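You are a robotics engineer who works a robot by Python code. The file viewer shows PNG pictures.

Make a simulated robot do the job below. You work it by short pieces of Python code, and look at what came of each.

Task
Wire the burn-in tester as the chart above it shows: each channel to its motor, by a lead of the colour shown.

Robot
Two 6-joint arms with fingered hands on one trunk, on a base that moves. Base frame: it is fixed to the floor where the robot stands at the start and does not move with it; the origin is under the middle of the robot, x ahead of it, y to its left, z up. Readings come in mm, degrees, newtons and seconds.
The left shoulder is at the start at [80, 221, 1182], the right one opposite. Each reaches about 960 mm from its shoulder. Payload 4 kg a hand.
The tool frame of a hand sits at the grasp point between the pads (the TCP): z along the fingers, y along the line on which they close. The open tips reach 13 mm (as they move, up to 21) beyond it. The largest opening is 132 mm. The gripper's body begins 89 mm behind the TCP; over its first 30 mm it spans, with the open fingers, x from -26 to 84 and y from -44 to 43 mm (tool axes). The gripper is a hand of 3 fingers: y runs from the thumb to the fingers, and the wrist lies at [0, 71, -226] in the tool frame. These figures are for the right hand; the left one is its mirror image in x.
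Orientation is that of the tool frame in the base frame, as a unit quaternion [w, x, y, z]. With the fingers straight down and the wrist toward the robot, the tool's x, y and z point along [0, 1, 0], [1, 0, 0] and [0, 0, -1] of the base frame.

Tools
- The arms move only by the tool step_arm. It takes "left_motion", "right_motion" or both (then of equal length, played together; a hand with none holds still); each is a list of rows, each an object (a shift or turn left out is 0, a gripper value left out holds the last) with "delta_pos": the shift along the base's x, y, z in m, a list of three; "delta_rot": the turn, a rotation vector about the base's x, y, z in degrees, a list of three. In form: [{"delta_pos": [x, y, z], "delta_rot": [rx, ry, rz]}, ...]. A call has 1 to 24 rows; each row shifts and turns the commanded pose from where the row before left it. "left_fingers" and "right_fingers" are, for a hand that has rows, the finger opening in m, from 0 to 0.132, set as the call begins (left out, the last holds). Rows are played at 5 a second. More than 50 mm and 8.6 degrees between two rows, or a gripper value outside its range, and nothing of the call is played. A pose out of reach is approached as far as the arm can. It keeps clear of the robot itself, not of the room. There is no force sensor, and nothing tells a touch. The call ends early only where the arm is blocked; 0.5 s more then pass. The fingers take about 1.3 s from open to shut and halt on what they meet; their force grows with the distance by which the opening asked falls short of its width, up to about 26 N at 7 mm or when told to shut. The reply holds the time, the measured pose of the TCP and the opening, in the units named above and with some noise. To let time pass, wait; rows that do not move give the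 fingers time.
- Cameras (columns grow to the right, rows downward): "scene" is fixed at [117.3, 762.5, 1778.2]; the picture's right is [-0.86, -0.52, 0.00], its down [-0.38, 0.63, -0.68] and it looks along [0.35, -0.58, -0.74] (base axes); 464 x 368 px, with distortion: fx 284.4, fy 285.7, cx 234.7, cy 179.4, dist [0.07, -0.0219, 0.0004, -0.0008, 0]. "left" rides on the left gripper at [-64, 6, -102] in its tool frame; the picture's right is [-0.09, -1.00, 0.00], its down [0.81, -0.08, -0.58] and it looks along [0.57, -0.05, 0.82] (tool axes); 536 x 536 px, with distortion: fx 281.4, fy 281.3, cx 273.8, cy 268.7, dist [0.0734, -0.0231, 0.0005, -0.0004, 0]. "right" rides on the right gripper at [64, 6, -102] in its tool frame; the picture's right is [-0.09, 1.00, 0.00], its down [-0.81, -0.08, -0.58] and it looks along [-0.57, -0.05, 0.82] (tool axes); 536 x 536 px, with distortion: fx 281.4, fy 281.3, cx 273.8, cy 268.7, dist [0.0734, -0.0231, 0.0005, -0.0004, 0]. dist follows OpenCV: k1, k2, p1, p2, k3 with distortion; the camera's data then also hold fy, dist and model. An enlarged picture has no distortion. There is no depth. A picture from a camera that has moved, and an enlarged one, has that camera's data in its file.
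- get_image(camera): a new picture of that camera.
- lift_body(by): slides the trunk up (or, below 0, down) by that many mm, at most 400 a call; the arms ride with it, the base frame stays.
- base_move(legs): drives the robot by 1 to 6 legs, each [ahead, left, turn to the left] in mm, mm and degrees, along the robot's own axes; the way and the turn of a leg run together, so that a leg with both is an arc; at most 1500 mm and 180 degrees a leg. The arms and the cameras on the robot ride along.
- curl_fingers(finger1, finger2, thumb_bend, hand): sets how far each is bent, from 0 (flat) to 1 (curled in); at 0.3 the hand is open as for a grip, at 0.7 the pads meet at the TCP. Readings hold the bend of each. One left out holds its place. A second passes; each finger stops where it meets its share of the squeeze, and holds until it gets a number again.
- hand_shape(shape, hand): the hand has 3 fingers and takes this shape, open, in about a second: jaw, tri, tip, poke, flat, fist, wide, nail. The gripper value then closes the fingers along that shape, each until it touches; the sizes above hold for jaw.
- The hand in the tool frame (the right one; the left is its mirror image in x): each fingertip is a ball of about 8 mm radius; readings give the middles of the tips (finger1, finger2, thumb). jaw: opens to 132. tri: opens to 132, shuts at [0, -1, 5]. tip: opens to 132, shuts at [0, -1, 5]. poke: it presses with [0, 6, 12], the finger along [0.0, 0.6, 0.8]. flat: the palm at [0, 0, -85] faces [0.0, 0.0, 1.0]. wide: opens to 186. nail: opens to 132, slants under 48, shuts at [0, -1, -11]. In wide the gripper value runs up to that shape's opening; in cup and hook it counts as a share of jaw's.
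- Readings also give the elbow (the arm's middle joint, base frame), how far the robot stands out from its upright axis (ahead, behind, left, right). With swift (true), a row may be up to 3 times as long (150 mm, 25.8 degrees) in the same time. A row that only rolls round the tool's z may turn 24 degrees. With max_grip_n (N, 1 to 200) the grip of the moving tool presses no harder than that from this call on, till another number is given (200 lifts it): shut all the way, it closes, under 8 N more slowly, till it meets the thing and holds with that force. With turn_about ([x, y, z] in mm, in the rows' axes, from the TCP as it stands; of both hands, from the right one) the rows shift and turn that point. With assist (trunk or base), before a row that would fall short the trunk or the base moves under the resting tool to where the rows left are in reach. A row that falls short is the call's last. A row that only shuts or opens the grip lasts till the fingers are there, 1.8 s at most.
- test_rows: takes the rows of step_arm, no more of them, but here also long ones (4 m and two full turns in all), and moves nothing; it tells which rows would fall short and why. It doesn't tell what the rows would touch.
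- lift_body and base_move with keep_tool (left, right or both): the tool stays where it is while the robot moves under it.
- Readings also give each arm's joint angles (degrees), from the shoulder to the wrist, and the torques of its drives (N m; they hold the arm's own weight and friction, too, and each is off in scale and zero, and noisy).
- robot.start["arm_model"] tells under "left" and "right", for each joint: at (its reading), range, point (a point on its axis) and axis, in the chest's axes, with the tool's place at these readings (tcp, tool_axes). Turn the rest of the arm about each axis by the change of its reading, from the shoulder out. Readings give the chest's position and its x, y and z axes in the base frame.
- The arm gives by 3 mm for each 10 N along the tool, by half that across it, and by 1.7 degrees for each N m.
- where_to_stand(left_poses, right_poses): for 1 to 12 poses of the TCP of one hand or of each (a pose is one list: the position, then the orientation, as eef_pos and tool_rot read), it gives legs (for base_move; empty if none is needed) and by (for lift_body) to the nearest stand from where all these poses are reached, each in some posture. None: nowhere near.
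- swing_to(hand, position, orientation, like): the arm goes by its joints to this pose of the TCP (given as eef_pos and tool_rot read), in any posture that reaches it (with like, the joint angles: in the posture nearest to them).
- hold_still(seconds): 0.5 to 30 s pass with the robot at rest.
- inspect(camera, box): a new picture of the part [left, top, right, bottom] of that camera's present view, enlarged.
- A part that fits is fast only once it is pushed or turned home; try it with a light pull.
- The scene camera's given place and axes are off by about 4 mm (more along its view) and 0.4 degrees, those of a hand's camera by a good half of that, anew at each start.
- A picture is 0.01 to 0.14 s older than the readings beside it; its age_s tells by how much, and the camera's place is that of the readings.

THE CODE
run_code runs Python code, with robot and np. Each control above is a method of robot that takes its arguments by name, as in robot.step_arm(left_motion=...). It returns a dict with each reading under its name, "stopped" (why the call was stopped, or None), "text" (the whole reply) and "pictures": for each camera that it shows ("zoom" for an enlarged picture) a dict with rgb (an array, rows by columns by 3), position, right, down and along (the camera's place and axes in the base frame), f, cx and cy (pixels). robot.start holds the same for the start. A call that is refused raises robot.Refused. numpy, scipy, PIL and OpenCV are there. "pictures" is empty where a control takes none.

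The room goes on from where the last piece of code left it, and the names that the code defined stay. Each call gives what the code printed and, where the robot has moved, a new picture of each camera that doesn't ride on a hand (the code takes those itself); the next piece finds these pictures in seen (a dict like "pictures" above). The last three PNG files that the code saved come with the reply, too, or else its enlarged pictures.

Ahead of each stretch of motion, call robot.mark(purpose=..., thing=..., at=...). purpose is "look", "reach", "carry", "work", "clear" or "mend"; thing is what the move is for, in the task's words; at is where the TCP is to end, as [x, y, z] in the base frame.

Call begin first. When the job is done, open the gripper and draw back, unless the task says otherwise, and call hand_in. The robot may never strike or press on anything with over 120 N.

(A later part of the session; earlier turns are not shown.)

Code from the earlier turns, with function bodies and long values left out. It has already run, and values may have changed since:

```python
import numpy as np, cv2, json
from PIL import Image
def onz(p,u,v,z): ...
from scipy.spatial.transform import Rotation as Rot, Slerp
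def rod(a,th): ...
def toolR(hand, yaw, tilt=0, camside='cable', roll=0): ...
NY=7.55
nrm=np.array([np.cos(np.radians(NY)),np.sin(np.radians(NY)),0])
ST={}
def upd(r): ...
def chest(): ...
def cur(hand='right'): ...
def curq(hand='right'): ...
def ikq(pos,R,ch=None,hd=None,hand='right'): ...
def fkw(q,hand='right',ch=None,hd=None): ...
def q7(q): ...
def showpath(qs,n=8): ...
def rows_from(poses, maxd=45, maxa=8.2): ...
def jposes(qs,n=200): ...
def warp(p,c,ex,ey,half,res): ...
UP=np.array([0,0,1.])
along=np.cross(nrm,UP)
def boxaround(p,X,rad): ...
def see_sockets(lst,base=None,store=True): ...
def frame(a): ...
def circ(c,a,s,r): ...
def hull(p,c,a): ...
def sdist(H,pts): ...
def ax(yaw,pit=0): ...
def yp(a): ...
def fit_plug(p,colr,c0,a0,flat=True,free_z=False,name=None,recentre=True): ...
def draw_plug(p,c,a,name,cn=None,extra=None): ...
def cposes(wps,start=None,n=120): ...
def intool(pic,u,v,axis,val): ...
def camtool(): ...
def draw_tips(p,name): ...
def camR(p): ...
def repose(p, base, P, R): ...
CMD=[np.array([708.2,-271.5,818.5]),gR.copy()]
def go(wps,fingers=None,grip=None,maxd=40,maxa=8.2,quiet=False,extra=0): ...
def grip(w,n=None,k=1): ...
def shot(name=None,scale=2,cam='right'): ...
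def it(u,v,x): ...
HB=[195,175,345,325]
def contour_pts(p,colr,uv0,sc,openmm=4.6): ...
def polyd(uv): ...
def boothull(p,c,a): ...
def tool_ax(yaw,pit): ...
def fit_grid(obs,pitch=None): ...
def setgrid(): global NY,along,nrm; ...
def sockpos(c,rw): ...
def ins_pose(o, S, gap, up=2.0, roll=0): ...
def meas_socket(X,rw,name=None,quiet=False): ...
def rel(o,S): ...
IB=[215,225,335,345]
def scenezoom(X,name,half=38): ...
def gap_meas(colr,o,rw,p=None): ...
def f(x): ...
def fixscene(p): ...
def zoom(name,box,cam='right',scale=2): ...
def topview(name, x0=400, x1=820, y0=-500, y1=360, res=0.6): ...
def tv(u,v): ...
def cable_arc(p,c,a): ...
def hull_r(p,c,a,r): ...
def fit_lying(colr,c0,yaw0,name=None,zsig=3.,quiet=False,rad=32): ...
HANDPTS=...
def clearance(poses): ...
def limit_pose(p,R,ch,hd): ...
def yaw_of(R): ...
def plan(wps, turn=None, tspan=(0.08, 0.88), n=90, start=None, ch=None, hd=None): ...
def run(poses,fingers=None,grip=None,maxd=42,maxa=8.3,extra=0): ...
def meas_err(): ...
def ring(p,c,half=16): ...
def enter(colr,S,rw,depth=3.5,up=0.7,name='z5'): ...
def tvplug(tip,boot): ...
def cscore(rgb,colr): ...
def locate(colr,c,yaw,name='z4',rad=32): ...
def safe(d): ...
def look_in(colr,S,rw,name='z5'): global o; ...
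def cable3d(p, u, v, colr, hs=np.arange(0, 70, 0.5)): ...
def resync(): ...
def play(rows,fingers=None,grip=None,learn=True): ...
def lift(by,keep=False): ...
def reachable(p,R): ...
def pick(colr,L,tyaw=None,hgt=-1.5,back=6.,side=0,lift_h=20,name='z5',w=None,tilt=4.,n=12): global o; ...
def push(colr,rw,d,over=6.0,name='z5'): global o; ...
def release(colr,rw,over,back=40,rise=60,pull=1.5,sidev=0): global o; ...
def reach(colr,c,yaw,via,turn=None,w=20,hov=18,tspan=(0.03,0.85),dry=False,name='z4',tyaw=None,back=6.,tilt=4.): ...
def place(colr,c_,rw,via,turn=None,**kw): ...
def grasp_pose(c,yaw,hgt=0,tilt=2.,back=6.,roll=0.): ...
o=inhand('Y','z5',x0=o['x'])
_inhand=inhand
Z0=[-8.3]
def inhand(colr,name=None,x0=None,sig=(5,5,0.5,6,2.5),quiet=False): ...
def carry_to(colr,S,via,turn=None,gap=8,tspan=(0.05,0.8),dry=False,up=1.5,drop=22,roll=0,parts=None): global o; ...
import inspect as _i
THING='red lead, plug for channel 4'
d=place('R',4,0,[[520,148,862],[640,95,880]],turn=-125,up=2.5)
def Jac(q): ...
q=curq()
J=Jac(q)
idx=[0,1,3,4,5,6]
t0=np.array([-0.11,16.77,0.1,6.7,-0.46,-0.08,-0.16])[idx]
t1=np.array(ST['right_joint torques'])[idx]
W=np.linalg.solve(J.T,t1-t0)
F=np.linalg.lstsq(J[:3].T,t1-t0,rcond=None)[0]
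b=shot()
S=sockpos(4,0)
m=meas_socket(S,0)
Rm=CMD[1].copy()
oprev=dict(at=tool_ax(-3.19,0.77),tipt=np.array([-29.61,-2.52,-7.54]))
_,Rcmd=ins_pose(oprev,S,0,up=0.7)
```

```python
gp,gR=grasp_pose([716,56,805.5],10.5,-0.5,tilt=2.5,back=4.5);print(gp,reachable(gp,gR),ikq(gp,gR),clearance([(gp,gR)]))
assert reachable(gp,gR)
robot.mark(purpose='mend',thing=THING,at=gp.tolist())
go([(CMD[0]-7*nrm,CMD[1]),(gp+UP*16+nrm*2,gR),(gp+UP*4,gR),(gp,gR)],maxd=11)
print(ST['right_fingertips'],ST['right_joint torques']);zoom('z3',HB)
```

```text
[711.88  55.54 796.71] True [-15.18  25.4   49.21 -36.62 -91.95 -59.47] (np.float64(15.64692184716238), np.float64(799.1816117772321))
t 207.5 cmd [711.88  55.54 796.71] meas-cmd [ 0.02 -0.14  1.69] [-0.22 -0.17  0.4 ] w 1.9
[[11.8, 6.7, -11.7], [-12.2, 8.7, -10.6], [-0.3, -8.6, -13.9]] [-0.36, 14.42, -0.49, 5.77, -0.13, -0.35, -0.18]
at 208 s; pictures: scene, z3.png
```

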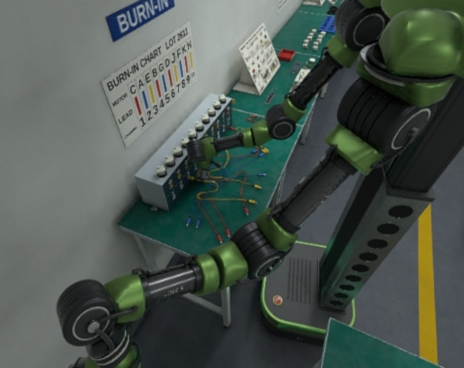

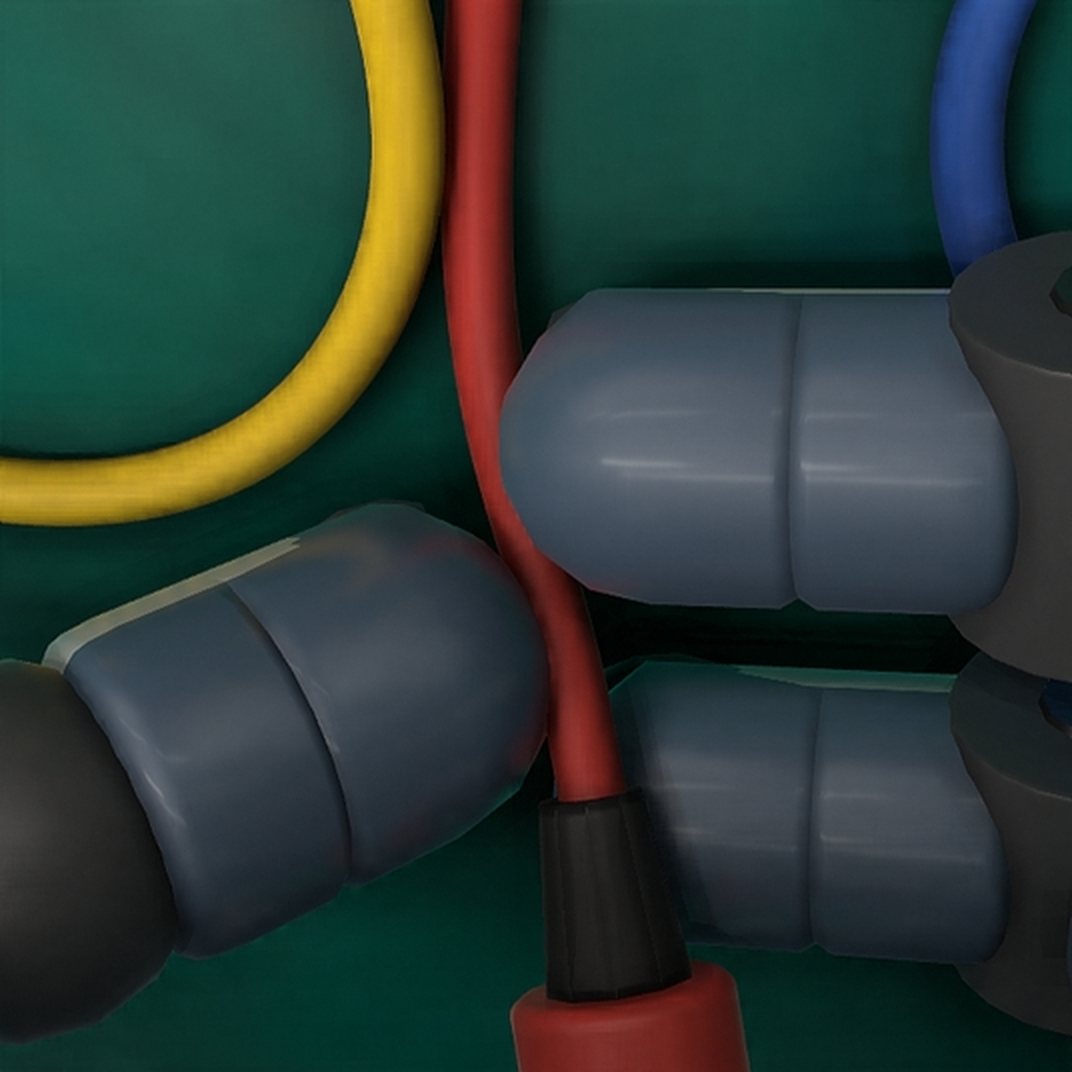

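```python
b=shot('r2');S=sockpos(4,0);zoom('z5',boxaround(b,S-nrm*15,45));scenezoom(S-nrm*20+UP*0,'z3',38)
```

```text
at 208 s; pictures: r2.png, z5.png, z3.png
```

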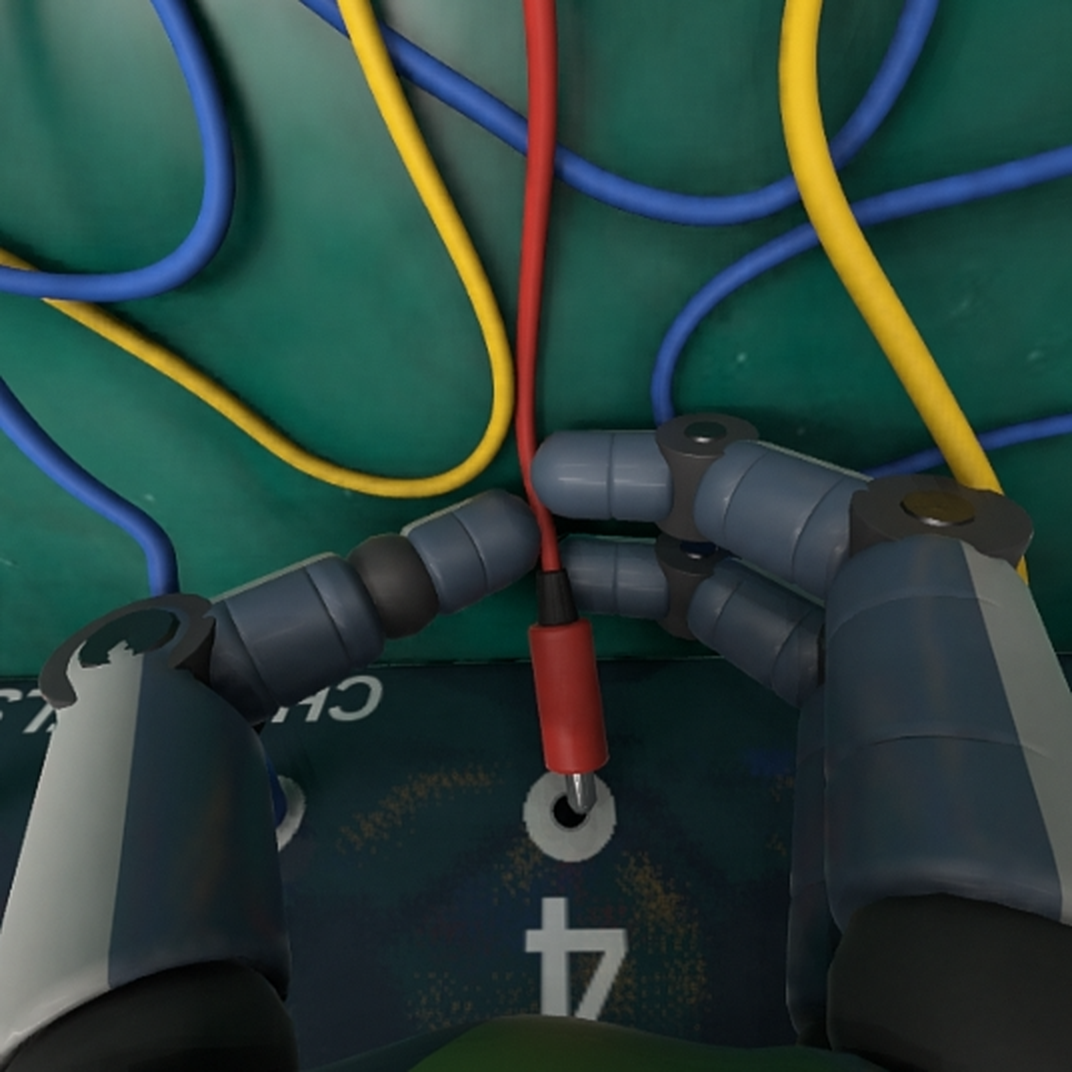

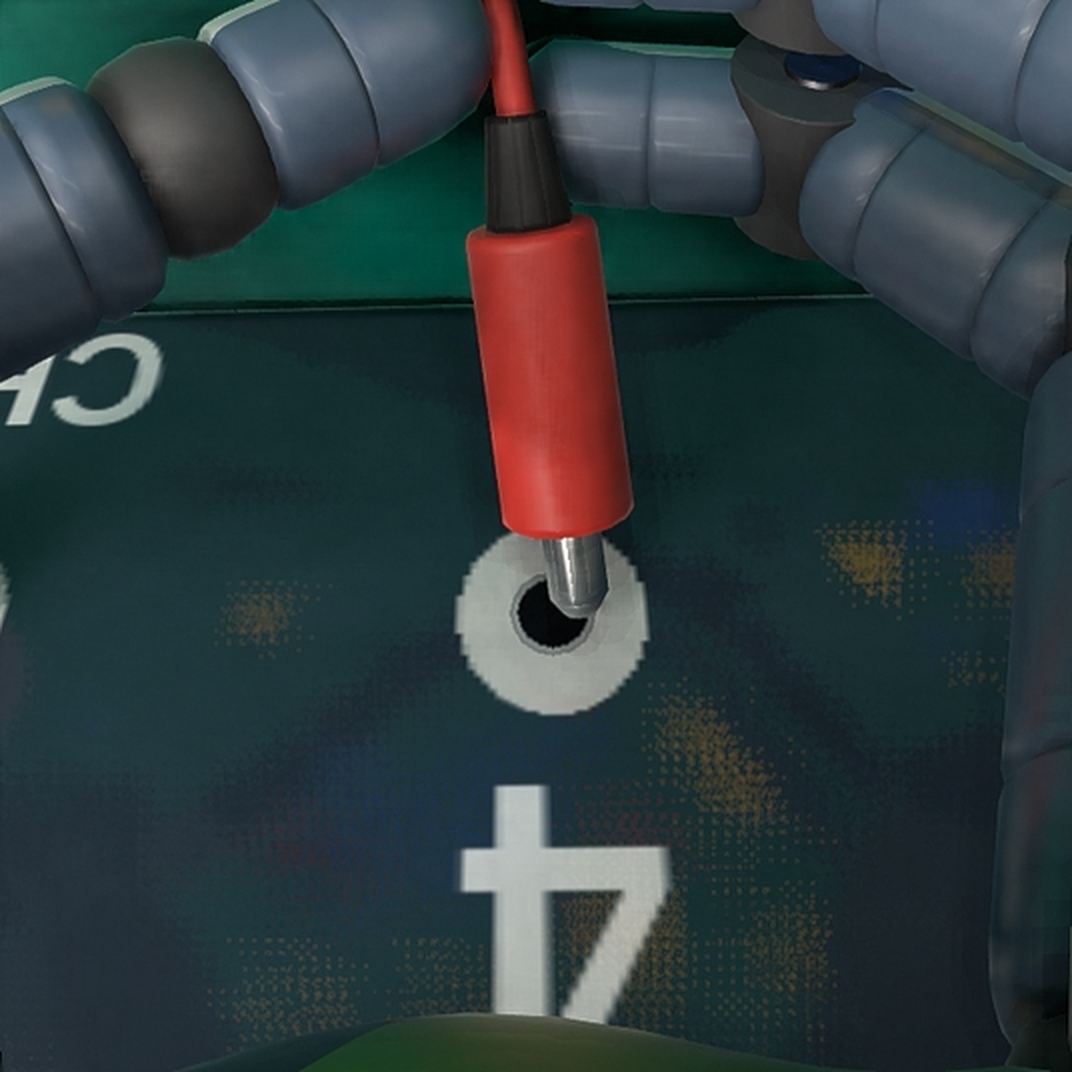

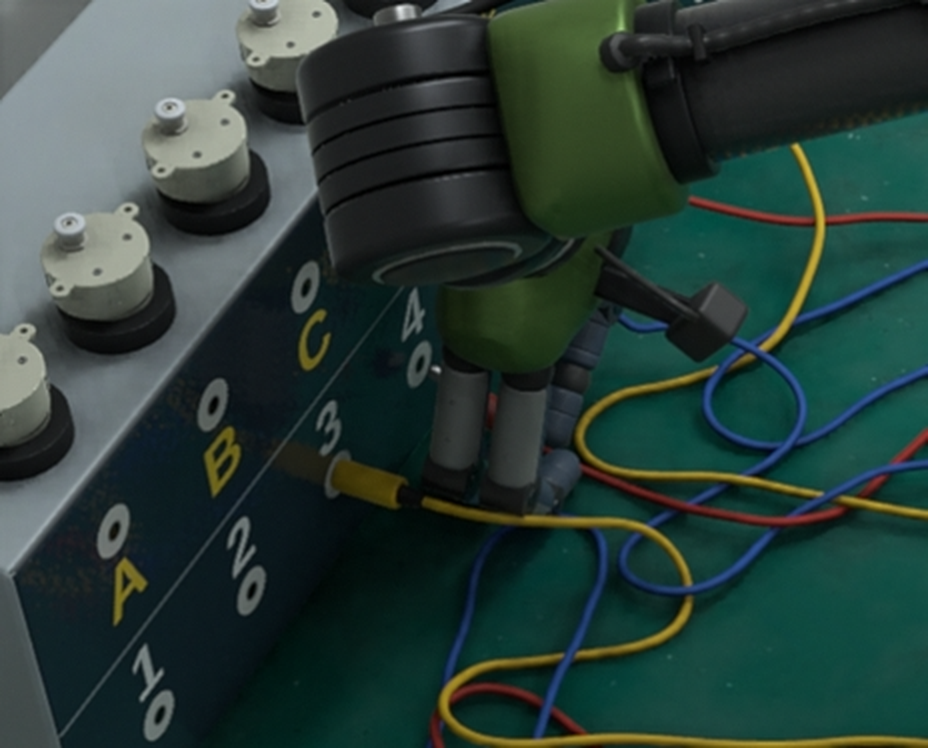

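```python
p0=CMD[0].copy();a=ax(10.5)
robot.mark(purpose='mend',thing=THING,at=(p0+UP*18).tolist())
go([(p0+UP*5-a*5,CMD[1]),(p0+UP*6-a*22,CMD[1])],maxd=9,quiet=True)
play([{'delta_pos':[0,0,0]}],18,200)
go([(p0+UP*16-a*14,CMD[1]),(p0+UP*19-a*2,CMD[1])],maxd=10,extra=1)
shot('r2');L=locate('R',p0+a*5,10.5,'z4')
```

```text
t 211.2 cmd [709.91  55.18 815.71] meas-cmd [ 0.19 -0.08  0.09] [-0.22 -0.17  0.29] w 18.5
lying [721.24  51.44 805.5 ] yaw -9.0 dr 0.13 inl 0.80 n 208 in tool [-10.    -5.73  10.65]
at 211 s; pictures: scene, r2.png, z4.png
```

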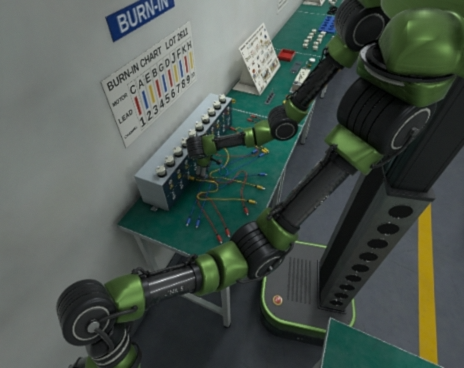

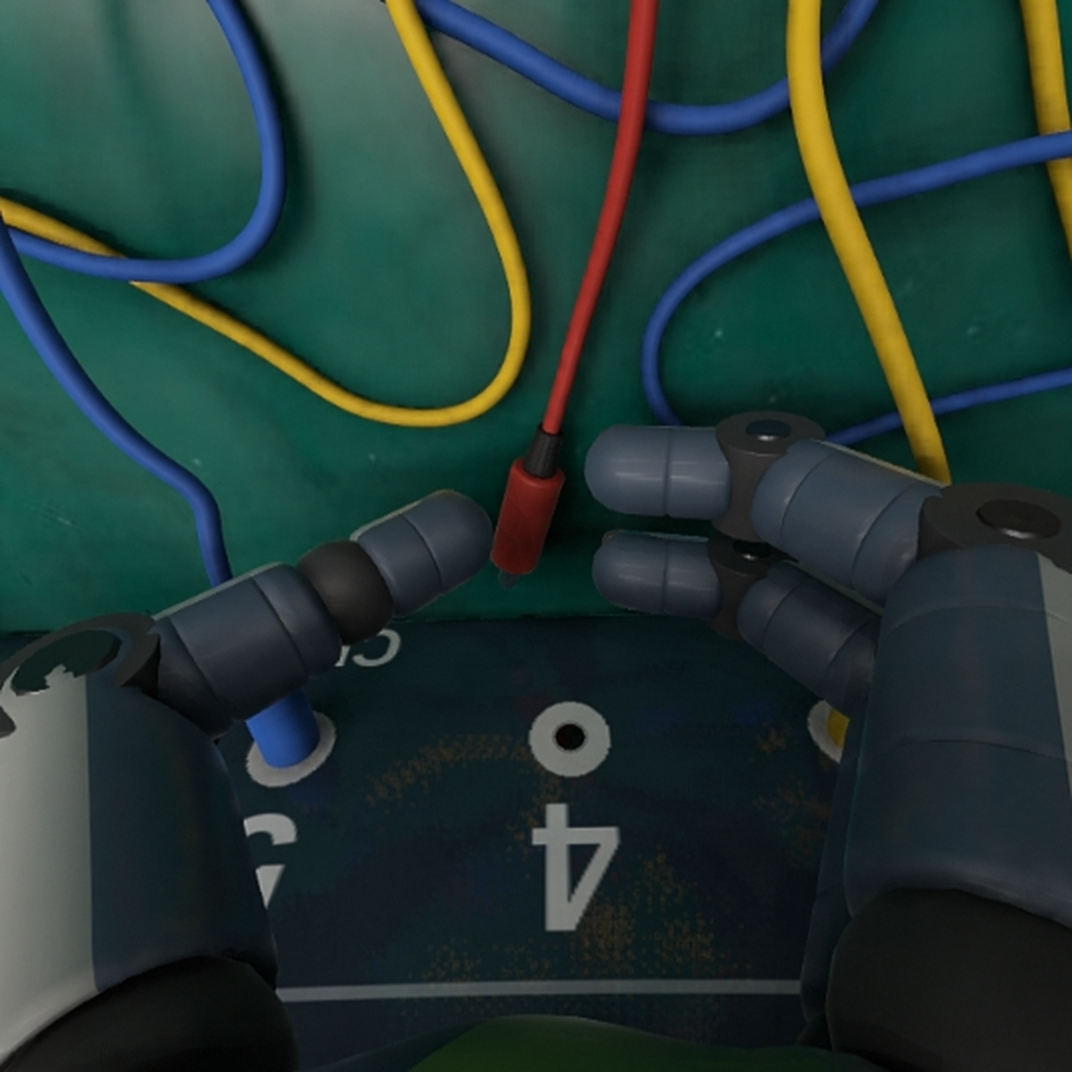

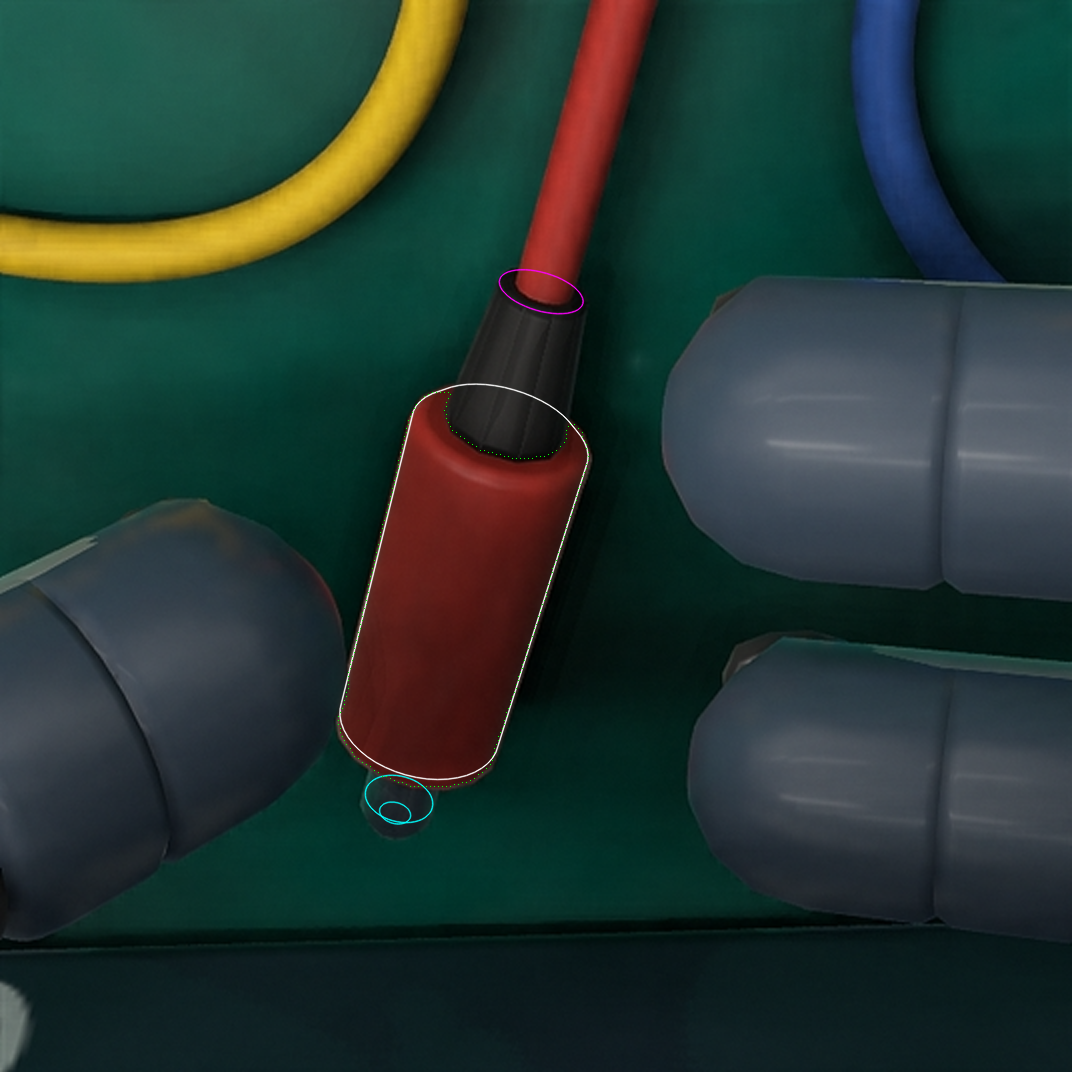

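```python
gp,gR=grasp_pose(L['c'],-4,-0.9,tilt=2.5,back=6.3);print(clearance([(gp,gR)]),reachable(gp,gR))
print(HANDPTS.min(0),HANDPTS.max(0),len(HANDPTS))
robot.mark(purpose='mend',thing=THING,at=gp.tolist())
Z0[0]=-7.7;pick('R',L,tyaw=-4,hgt=-0.9,tilt=2.5,back=6.3,lift_h=22)
```

```text
(np.float64(4.276121640666133), np.float64(798.7839662112611)) True
[ -50.  -72. -226.] [ 84. 125.  -3.] 19
down: z 798.3 elbow torque change -0.6 [ 1.38 -0.35  1.96]
t 213.5 w 5.3 [[11.9, 10.0, -11.3], [-11.9, 10.9, -10.8], [-0.7, -12.2, -11.9]] meas-cmd [ 0.57 -1.06  1.49]
w 4.9 [[11.9, 10.0, -11.3], [-12.5, 10.8, -9.6], [-0.7, -12.2, -11.9]]
in hand [-5.79 -1.26 -7.7  -4.34  0.36] tip [-27.73  -2.92  -7.56] inl 0.95 n 126
at 215 s; pictures: scene, z3.png, z5.png
```

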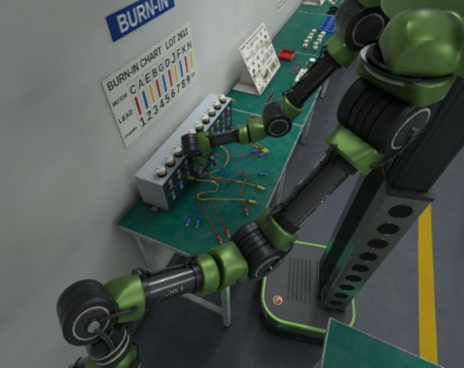

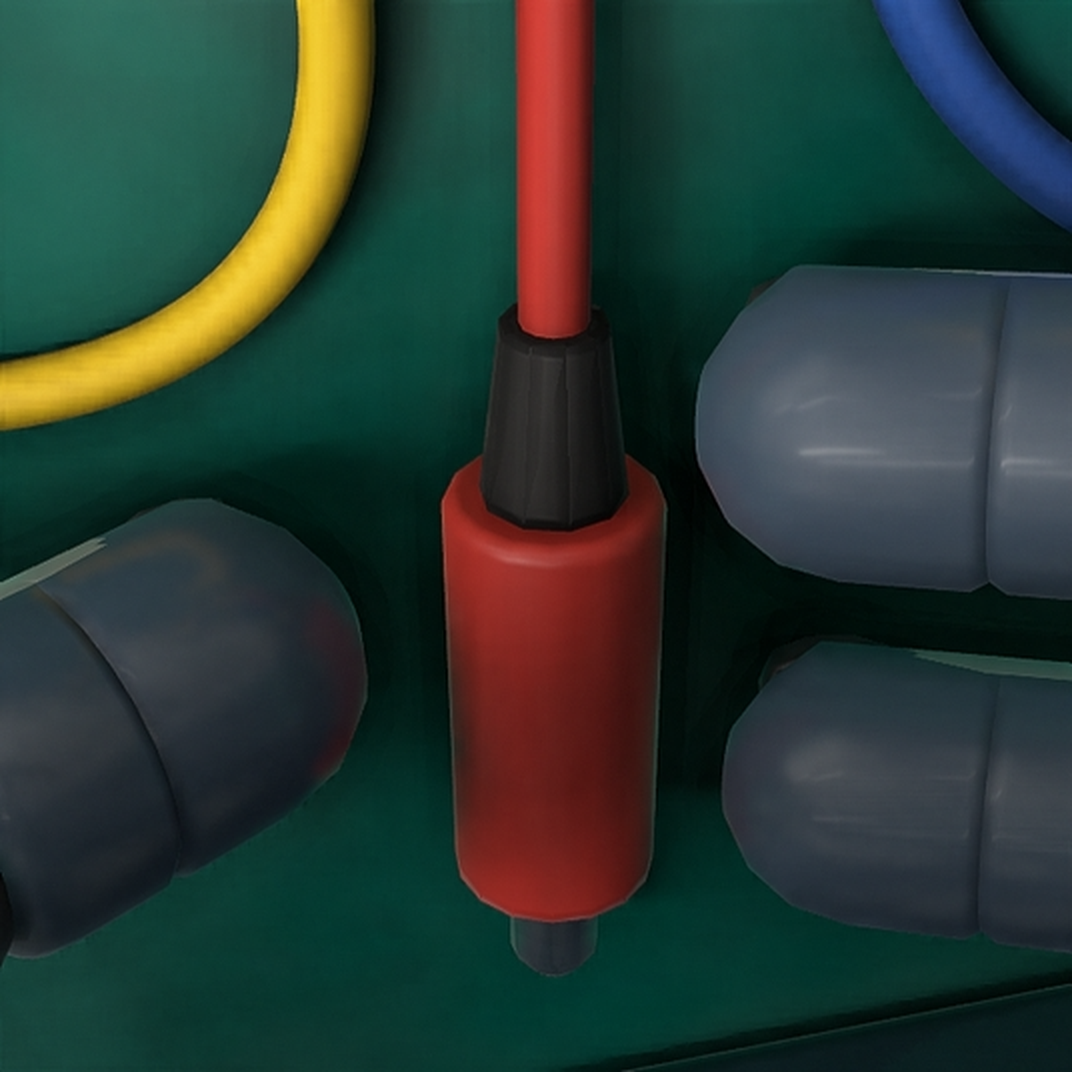

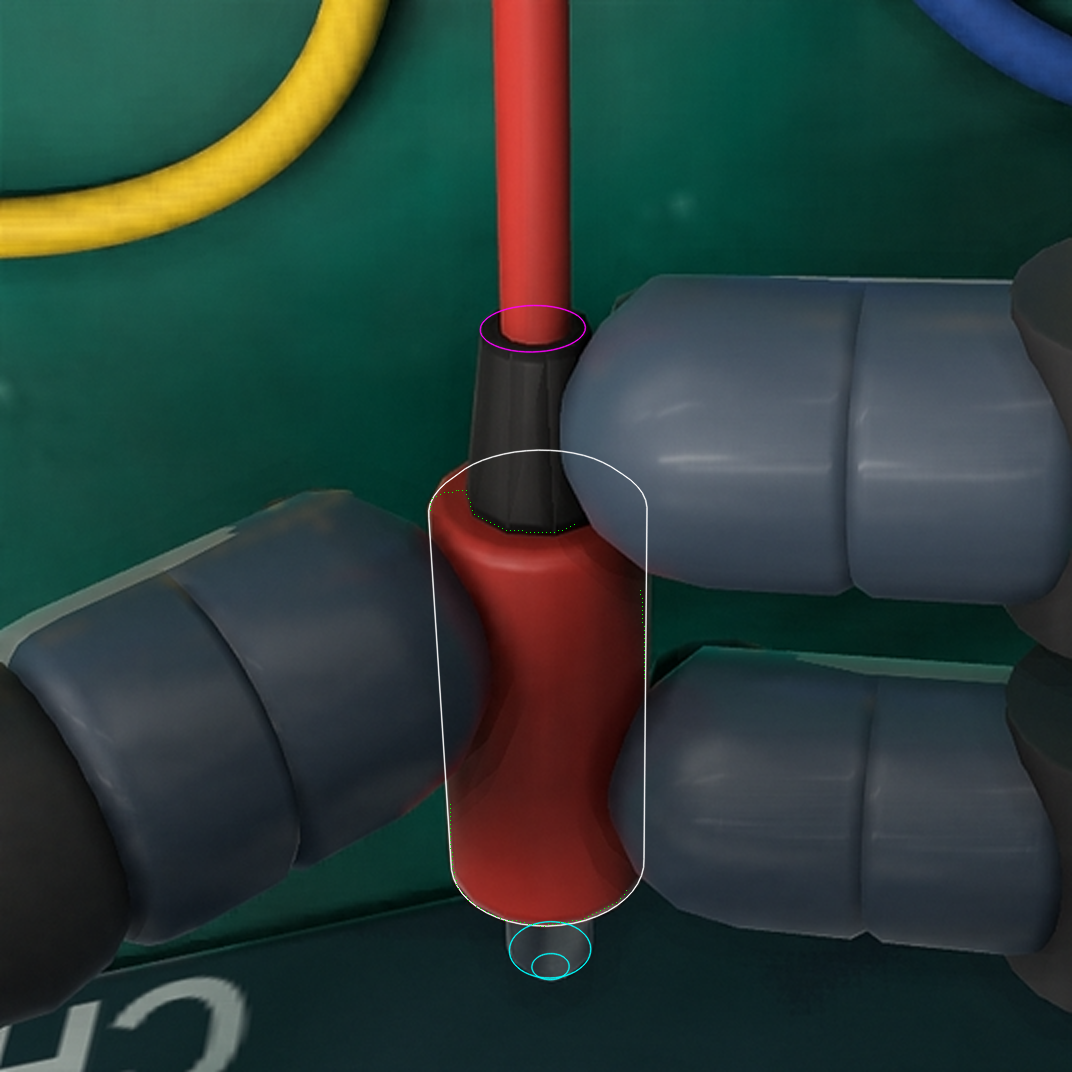

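```python
def push_rows(dist,dtilt,cor=np.zeros(3),step=2.8,tend=0.8):
    c0=CMD[0]+CMD[1]@o['ct'];R0=CMD[1].copy();n=max(1,int(np.ceil(dist/step)));rows=[];P,R=CMD[0].copy(),R0
    for k in range(1,n+1):
        u=k/n;Rk=rod(along,np.radians(dtilt*min(1,u/tend)))@R0;Pk=c0+cor+nrm*dist*u-Rk@o['ct']
        rows.append({'delta_pos':((Pk-P)/1000).tolist(),'delta_rot':np.degrees(Rot.from_matrix(Rk@R.T).as_rotvec()).tolist()});P,R=Pk,Rk
    return rows
def tool_tilt(): return np.degrees(np.arcsin(CMD[1][:,2]@nrm))
def force(t0):
    J=Jac(curq());idx=[0,1,3,4,5,6];dt=np.array(ST['right_joint torques'])[idx]-np.array(t0)[idx]
    W=np.linalg.solve(J.T,dt);print('force fwd %.1f along %.1f up %.1f, moment about left %.2f'%(W[:3]@nrm,W[:3]@along,W[2],-W[3:]@along));return W
S=sockpos(4,0);pp,pR=ins_pose(o,S,8,up=2.5)
robot.mark(purpose='carry',thing=THING,at=pp.tolist())
go([(pp-4*nrm-2*UP,pR),(pp,pR)],maxd=8,extra=1);T0=list(ST['right_joint torques'])
S,d=look_in('R',S,0,None);assert safe(d)
robot.mark(purpose='work',thing=THING,at=ins_pose(o,S,-9)[0].tolist())
S2,d=enter('R',S,0,depth=2.5,up=2.,name='z3');force(T0);print('tilt',tool_tilt())
```

```text
t 216.1 cmd [722.54  59.5  832.45] meas-cmd [ 0.76 -1.1   1.65] [-0.44 -0.28  0.56] w 4.8
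in hand [-5.65 -1.19 -7.73 -4.3   0.68] tip [-27.59  -2.84  -7.46] inl 0.96 n 128
socket moved fwd -1.33 along -1.51 up -2.02  r 9.234 n 506  on plane: along -1.49 up -3.23
tip rel socket: fwd -6.81 along 1.43 up 1.91 axis yaw/pitch 7.6 2.2
Traceback (most recent call last):
  File "code101", line 14, in <module>
    S,d=look_in('R',S,0,None);assert safe(d)
        ~~~~~~~^^^^^^^^^^^^^^
  File "code63", line 8, in look_in
    p=zoom(None,IB);draw_plug(p,o['c'],o['a'],name,extra=[circ(S2,nrm,0,9.115),circ(S2,nrm,0,3.3)])
                    ~~~~~~~~~^^^^^^^^^^^^^^^^^^^^^^^^^^^^^^^^^^^^^^^^^^^^^^^^^^^^^^^^^^^^^^^^^^^^^^
  File "code24", line 60, in draw_plug
    Image.fromarray(im).save(name+'.png')
                             ~~~~^~~~~~~
TypeError: unsupported operand type(s) for +: 'NoneType' and 'str'
at 216 s; pictures: scene, 736_zoom.png, 739_zoom.png, 741_zoom.png
```

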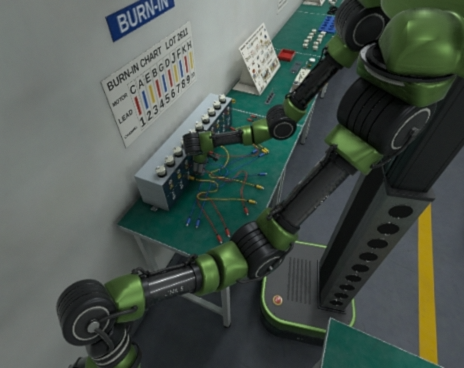

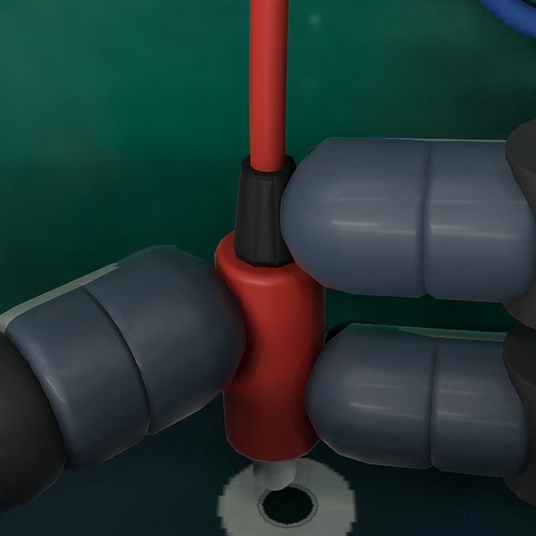

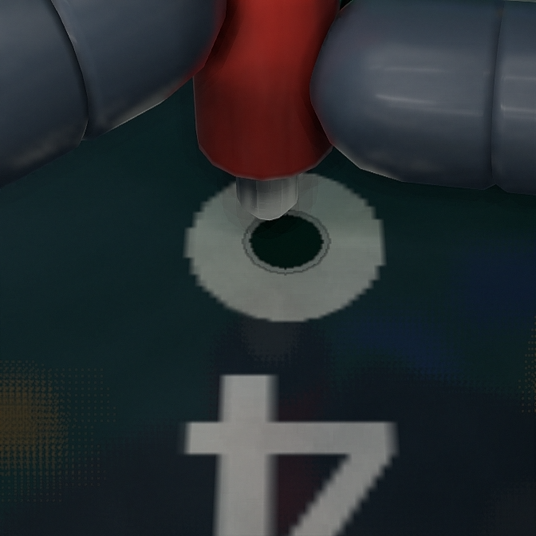

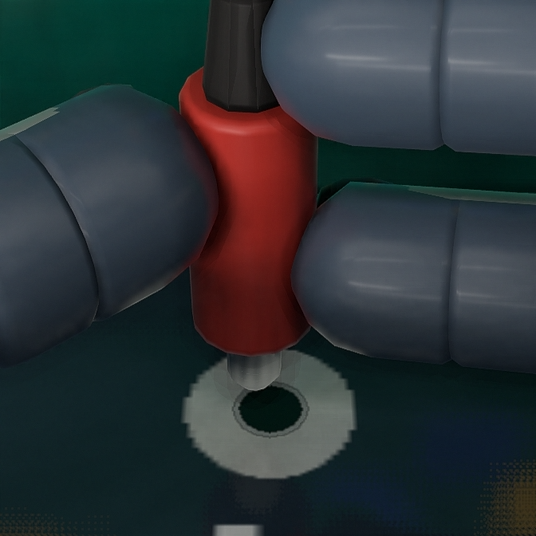

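```python
S,d=look_in('R',sockpos(4,0),0,'z4');assert safe(d)
robot.mark(purpose='work',thing=THING,at=ins_pose(o,S,-9)[0].tolist())
S2,d=enter('R',S,0,depth=3.,up=2.,name='z3');force(T0);print('tilt',tool_tilt(),ST['right_fingertips'])
```

```text
in hand [-5.64 -1.18 -7.74 -4.24  0.62] tip [-27.58  -2.81  -7.51] inl 0.96 n 125
socket moved fwd -1.29 along -1.50 up -2.05  r 9.231 n 507  on plane: along -1.49 up -3.23
tip rel socket: fwd -6.87 along 1.40 up 1.98 axis yaw/pitch 7.7 2.2
t 217.7 cmd [732.1   62.24 830.58] meas-cmd [ 1.1  -0.64  2.32] [-0.43 -0.52  0.55] w 0.0
[0.73, 17.03, -0.1, 6.55, -0.43, -0.21, -0.25]
in hand [-4.7  -0.74 -7.7  -5.55  0.72] tip [-26.6   -2.86  -7.42] inl 0.10 n 27
Traceback (most recent call last):
  File "code102", line 3, in <module>
    S2,d=enter('R',S,0,depth=3.,up=2.,name='z3');force(T0);print('tilt',tool_tilt(),ST['right_fingertips'])
         ~~~~~^^^^^^^^^^^^^^^^^^^^^^^^^^^^^^^^^^
  File "code56", line 5, in enter
    return look_in(colr,S,rw,name)
  File "code63", line 6, in look_in
    zoom(name,HB);shot('r2');raise RuntimeError('plug not as expected in hand')
                             ^^^^^^^^^^^^^^^^^^^^^^^^^^^^^^^^^^^^^^^^^^^^^^^^^^
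RuntimeError: plug not as expected in hand
at 218 s; pictures: scene, z4.png, z3.png, r2.png
```

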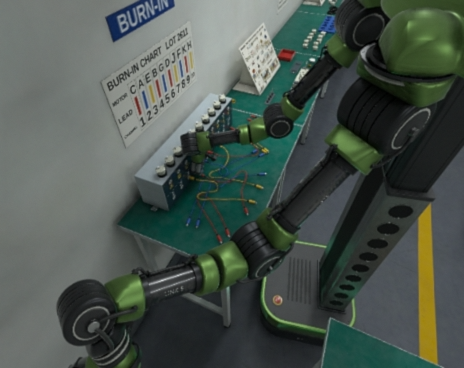

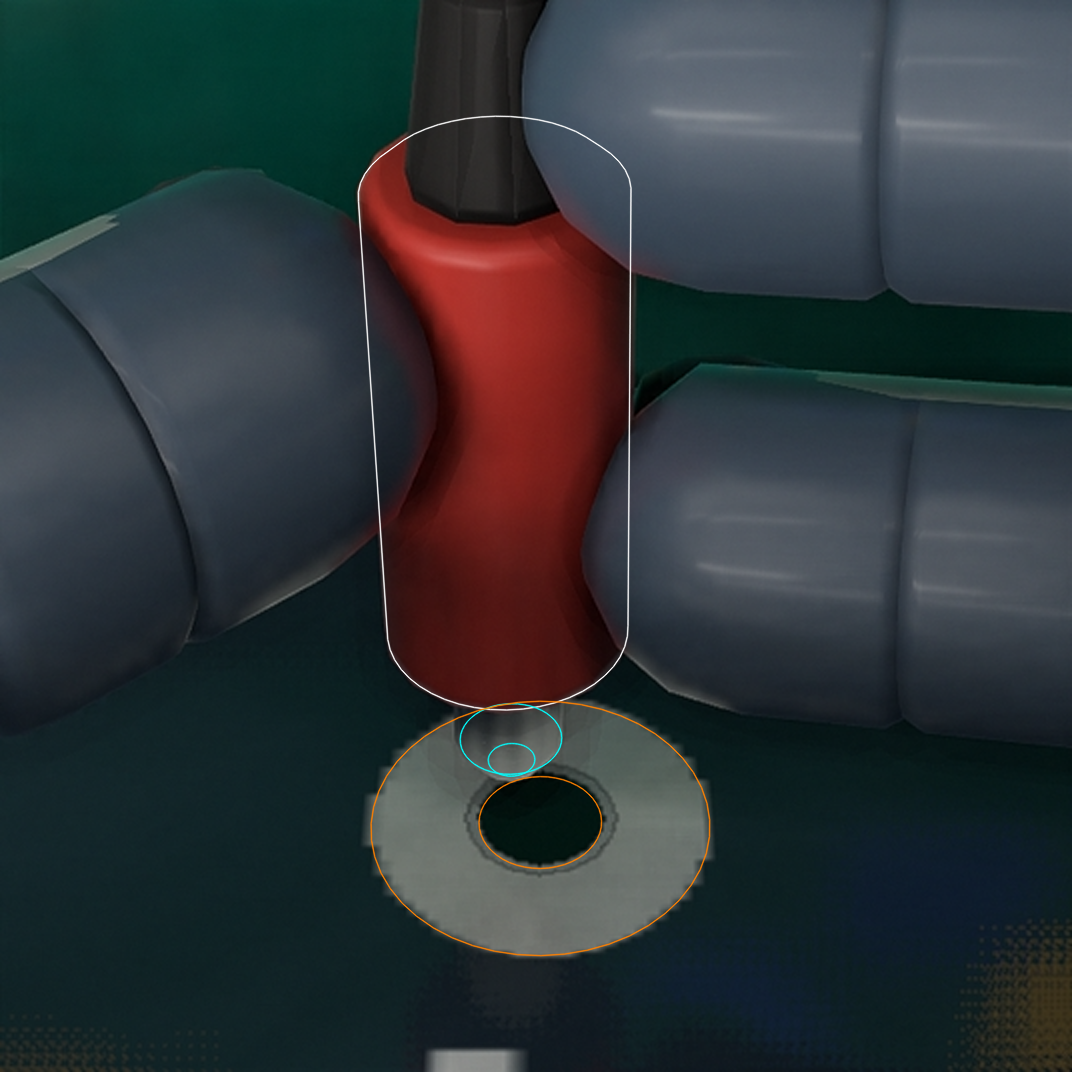

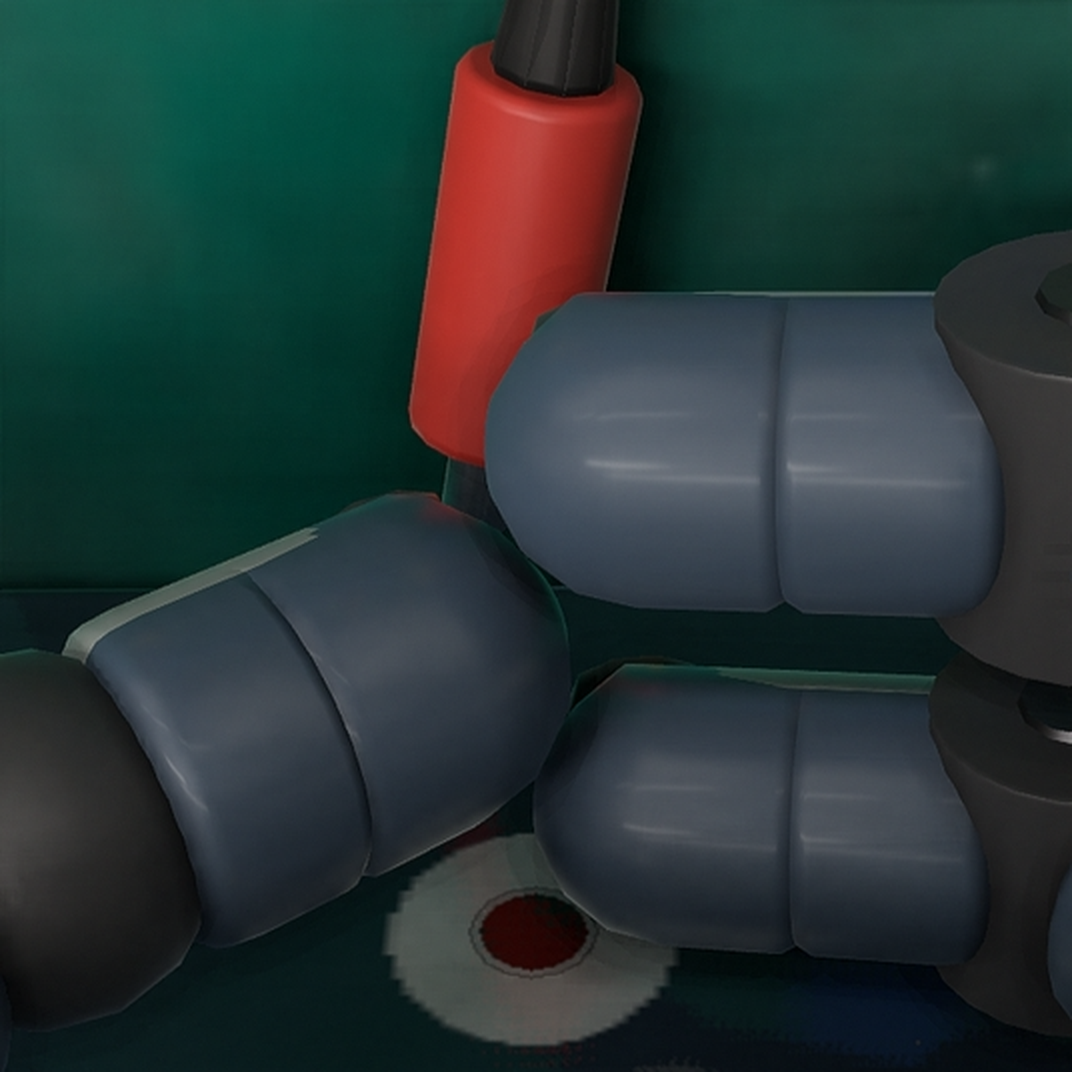

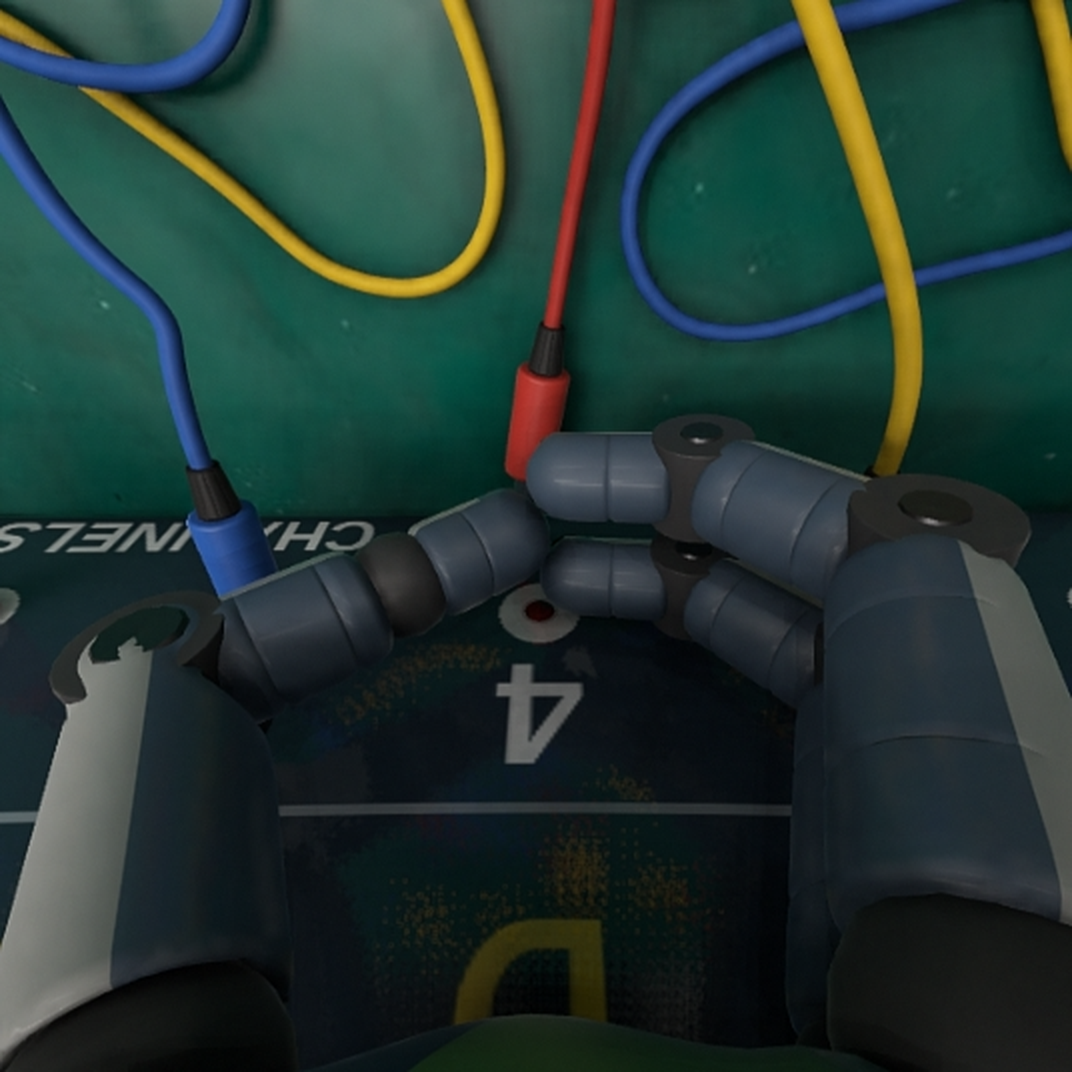

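```python
import linecache,re
m=meas_socket(S,0);print(m)
ks=sorted([k for k in linecache.cache if k.startswith('code')],key=lambda s:int(s[4:]))
print(len(ks))
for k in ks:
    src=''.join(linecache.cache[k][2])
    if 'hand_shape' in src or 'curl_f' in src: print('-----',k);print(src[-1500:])
shot_l=robot.get_image(camera='left')['pictures']['left'];Image.fromarray(shot_l['rgb']).resize((1072,1072)).save('l.png')
```

```text
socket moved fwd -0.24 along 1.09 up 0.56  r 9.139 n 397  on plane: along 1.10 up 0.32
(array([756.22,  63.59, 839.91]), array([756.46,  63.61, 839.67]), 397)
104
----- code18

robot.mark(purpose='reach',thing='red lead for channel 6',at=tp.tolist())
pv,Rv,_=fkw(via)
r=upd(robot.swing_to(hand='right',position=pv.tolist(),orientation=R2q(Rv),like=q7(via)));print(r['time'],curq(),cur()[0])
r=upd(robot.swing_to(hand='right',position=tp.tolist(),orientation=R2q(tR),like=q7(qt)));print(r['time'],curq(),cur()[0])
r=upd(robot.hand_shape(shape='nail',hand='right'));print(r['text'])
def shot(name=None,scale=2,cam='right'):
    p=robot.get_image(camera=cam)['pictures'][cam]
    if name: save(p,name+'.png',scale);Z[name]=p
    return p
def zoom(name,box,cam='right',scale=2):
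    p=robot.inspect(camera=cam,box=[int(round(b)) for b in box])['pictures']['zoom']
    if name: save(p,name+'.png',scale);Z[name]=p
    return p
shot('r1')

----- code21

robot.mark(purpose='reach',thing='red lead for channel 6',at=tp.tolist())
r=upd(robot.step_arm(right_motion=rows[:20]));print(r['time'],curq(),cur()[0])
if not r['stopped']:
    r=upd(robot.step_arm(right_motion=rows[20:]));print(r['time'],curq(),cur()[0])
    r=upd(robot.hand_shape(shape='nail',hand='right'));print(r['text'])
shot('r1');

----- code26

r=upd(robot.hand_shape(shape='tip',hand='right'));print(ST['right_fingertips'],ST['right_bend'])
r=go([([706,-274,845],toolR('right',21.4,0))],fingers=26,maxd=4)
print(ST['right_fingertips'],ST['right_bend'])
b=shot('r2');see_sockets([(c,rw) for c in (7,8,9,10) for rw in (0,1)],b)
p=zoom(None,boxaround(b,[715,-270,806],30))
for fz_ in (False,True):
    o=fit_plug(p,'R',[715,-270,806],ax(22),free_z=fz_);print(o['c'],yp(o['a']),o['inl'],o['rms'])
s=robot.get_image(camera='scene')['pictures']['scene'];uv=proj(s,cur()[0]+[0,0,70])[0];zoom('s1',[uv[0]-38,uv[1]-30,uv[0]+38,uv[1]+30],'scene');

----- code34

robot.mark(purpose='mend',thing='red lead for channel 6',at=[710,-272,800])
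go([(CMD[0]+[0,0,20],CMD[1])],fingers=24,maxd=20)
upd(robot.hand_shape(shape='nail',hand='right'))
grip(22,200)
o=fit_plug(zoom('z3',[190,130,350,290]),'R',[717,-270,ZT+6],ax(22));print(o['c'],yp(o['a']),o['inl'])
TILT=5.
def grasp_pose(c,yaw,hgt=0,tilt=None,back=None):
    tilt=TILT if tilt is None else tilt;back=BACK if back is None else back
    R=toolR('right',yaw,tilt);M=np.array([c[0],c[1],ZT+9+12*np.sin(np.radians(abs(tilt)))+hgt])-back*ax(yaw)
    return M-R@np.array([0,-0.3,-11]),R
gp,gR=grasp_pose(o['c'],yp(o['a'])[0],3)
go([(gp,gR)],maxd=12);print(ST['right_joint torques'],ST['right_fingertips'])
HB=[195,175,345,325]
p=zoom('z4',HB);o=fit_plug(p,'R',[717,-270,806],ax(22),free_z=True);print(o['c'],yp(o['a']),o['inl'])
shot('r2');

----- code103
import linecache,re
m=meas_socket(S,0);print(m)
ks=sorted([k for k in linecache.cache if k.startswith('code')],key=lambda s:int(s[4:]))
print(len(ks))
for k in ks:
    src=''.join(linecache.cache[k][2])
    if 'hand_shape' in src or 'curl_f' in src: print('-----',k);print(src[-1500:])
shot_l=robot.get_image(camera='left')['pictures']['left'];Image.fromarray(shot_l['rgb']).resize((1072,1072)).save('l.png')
at 218 s; pictures: l.png
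```

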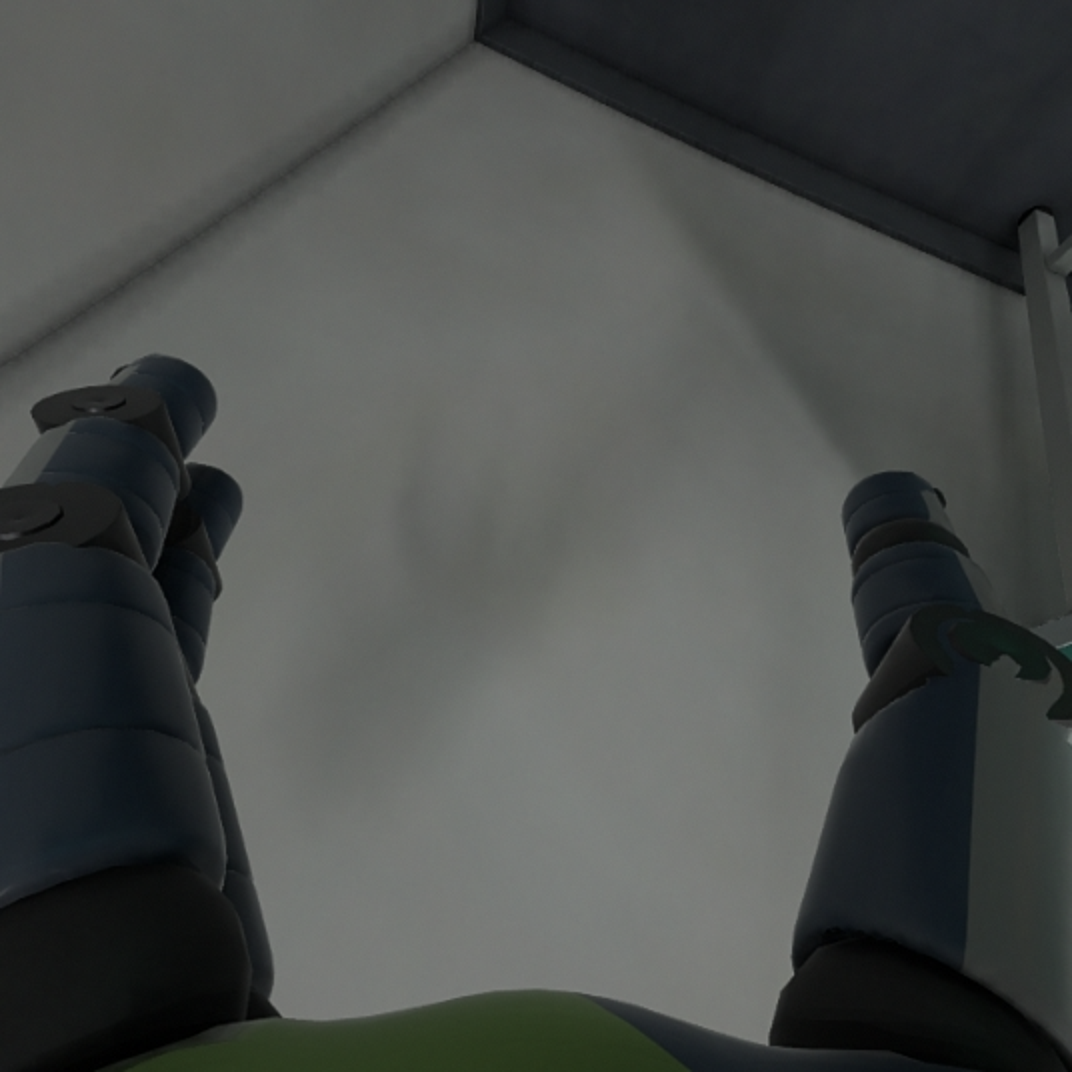

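```python
b=shot();c0=onz(b,np.array([268.,208.]),806.) if False else None
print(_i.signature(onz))
L=locate('R',[729,56],2,'z4',rad=34)
gp,gR=grasp_pose(L['c'],4,17,tilt=2,back=7);print(gp,clearance([(gp-17*UP,gR)]))
robot.mark(purpose='mend',thing=THING,at=(gp-17*UP).tolist())
go([(gp,gR)],fingers=18,grip=200,maxd=8,extra=1)
L=locate('R',L['c'],L['yaw'],'z4')
```

```text
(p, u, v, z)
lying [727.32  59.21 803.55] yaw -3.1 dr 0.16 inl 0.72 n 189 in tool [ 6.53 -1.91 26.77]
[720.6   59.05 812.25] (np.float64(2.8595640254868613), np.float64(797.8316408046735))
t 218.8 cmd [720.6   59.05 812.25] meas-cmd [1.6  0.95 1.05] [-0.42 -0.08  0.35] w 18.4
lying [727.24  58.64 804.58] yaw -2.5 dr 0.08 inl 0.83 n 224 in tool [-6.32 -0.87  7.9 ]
at 219 s; pictures: scene, z4.png
```

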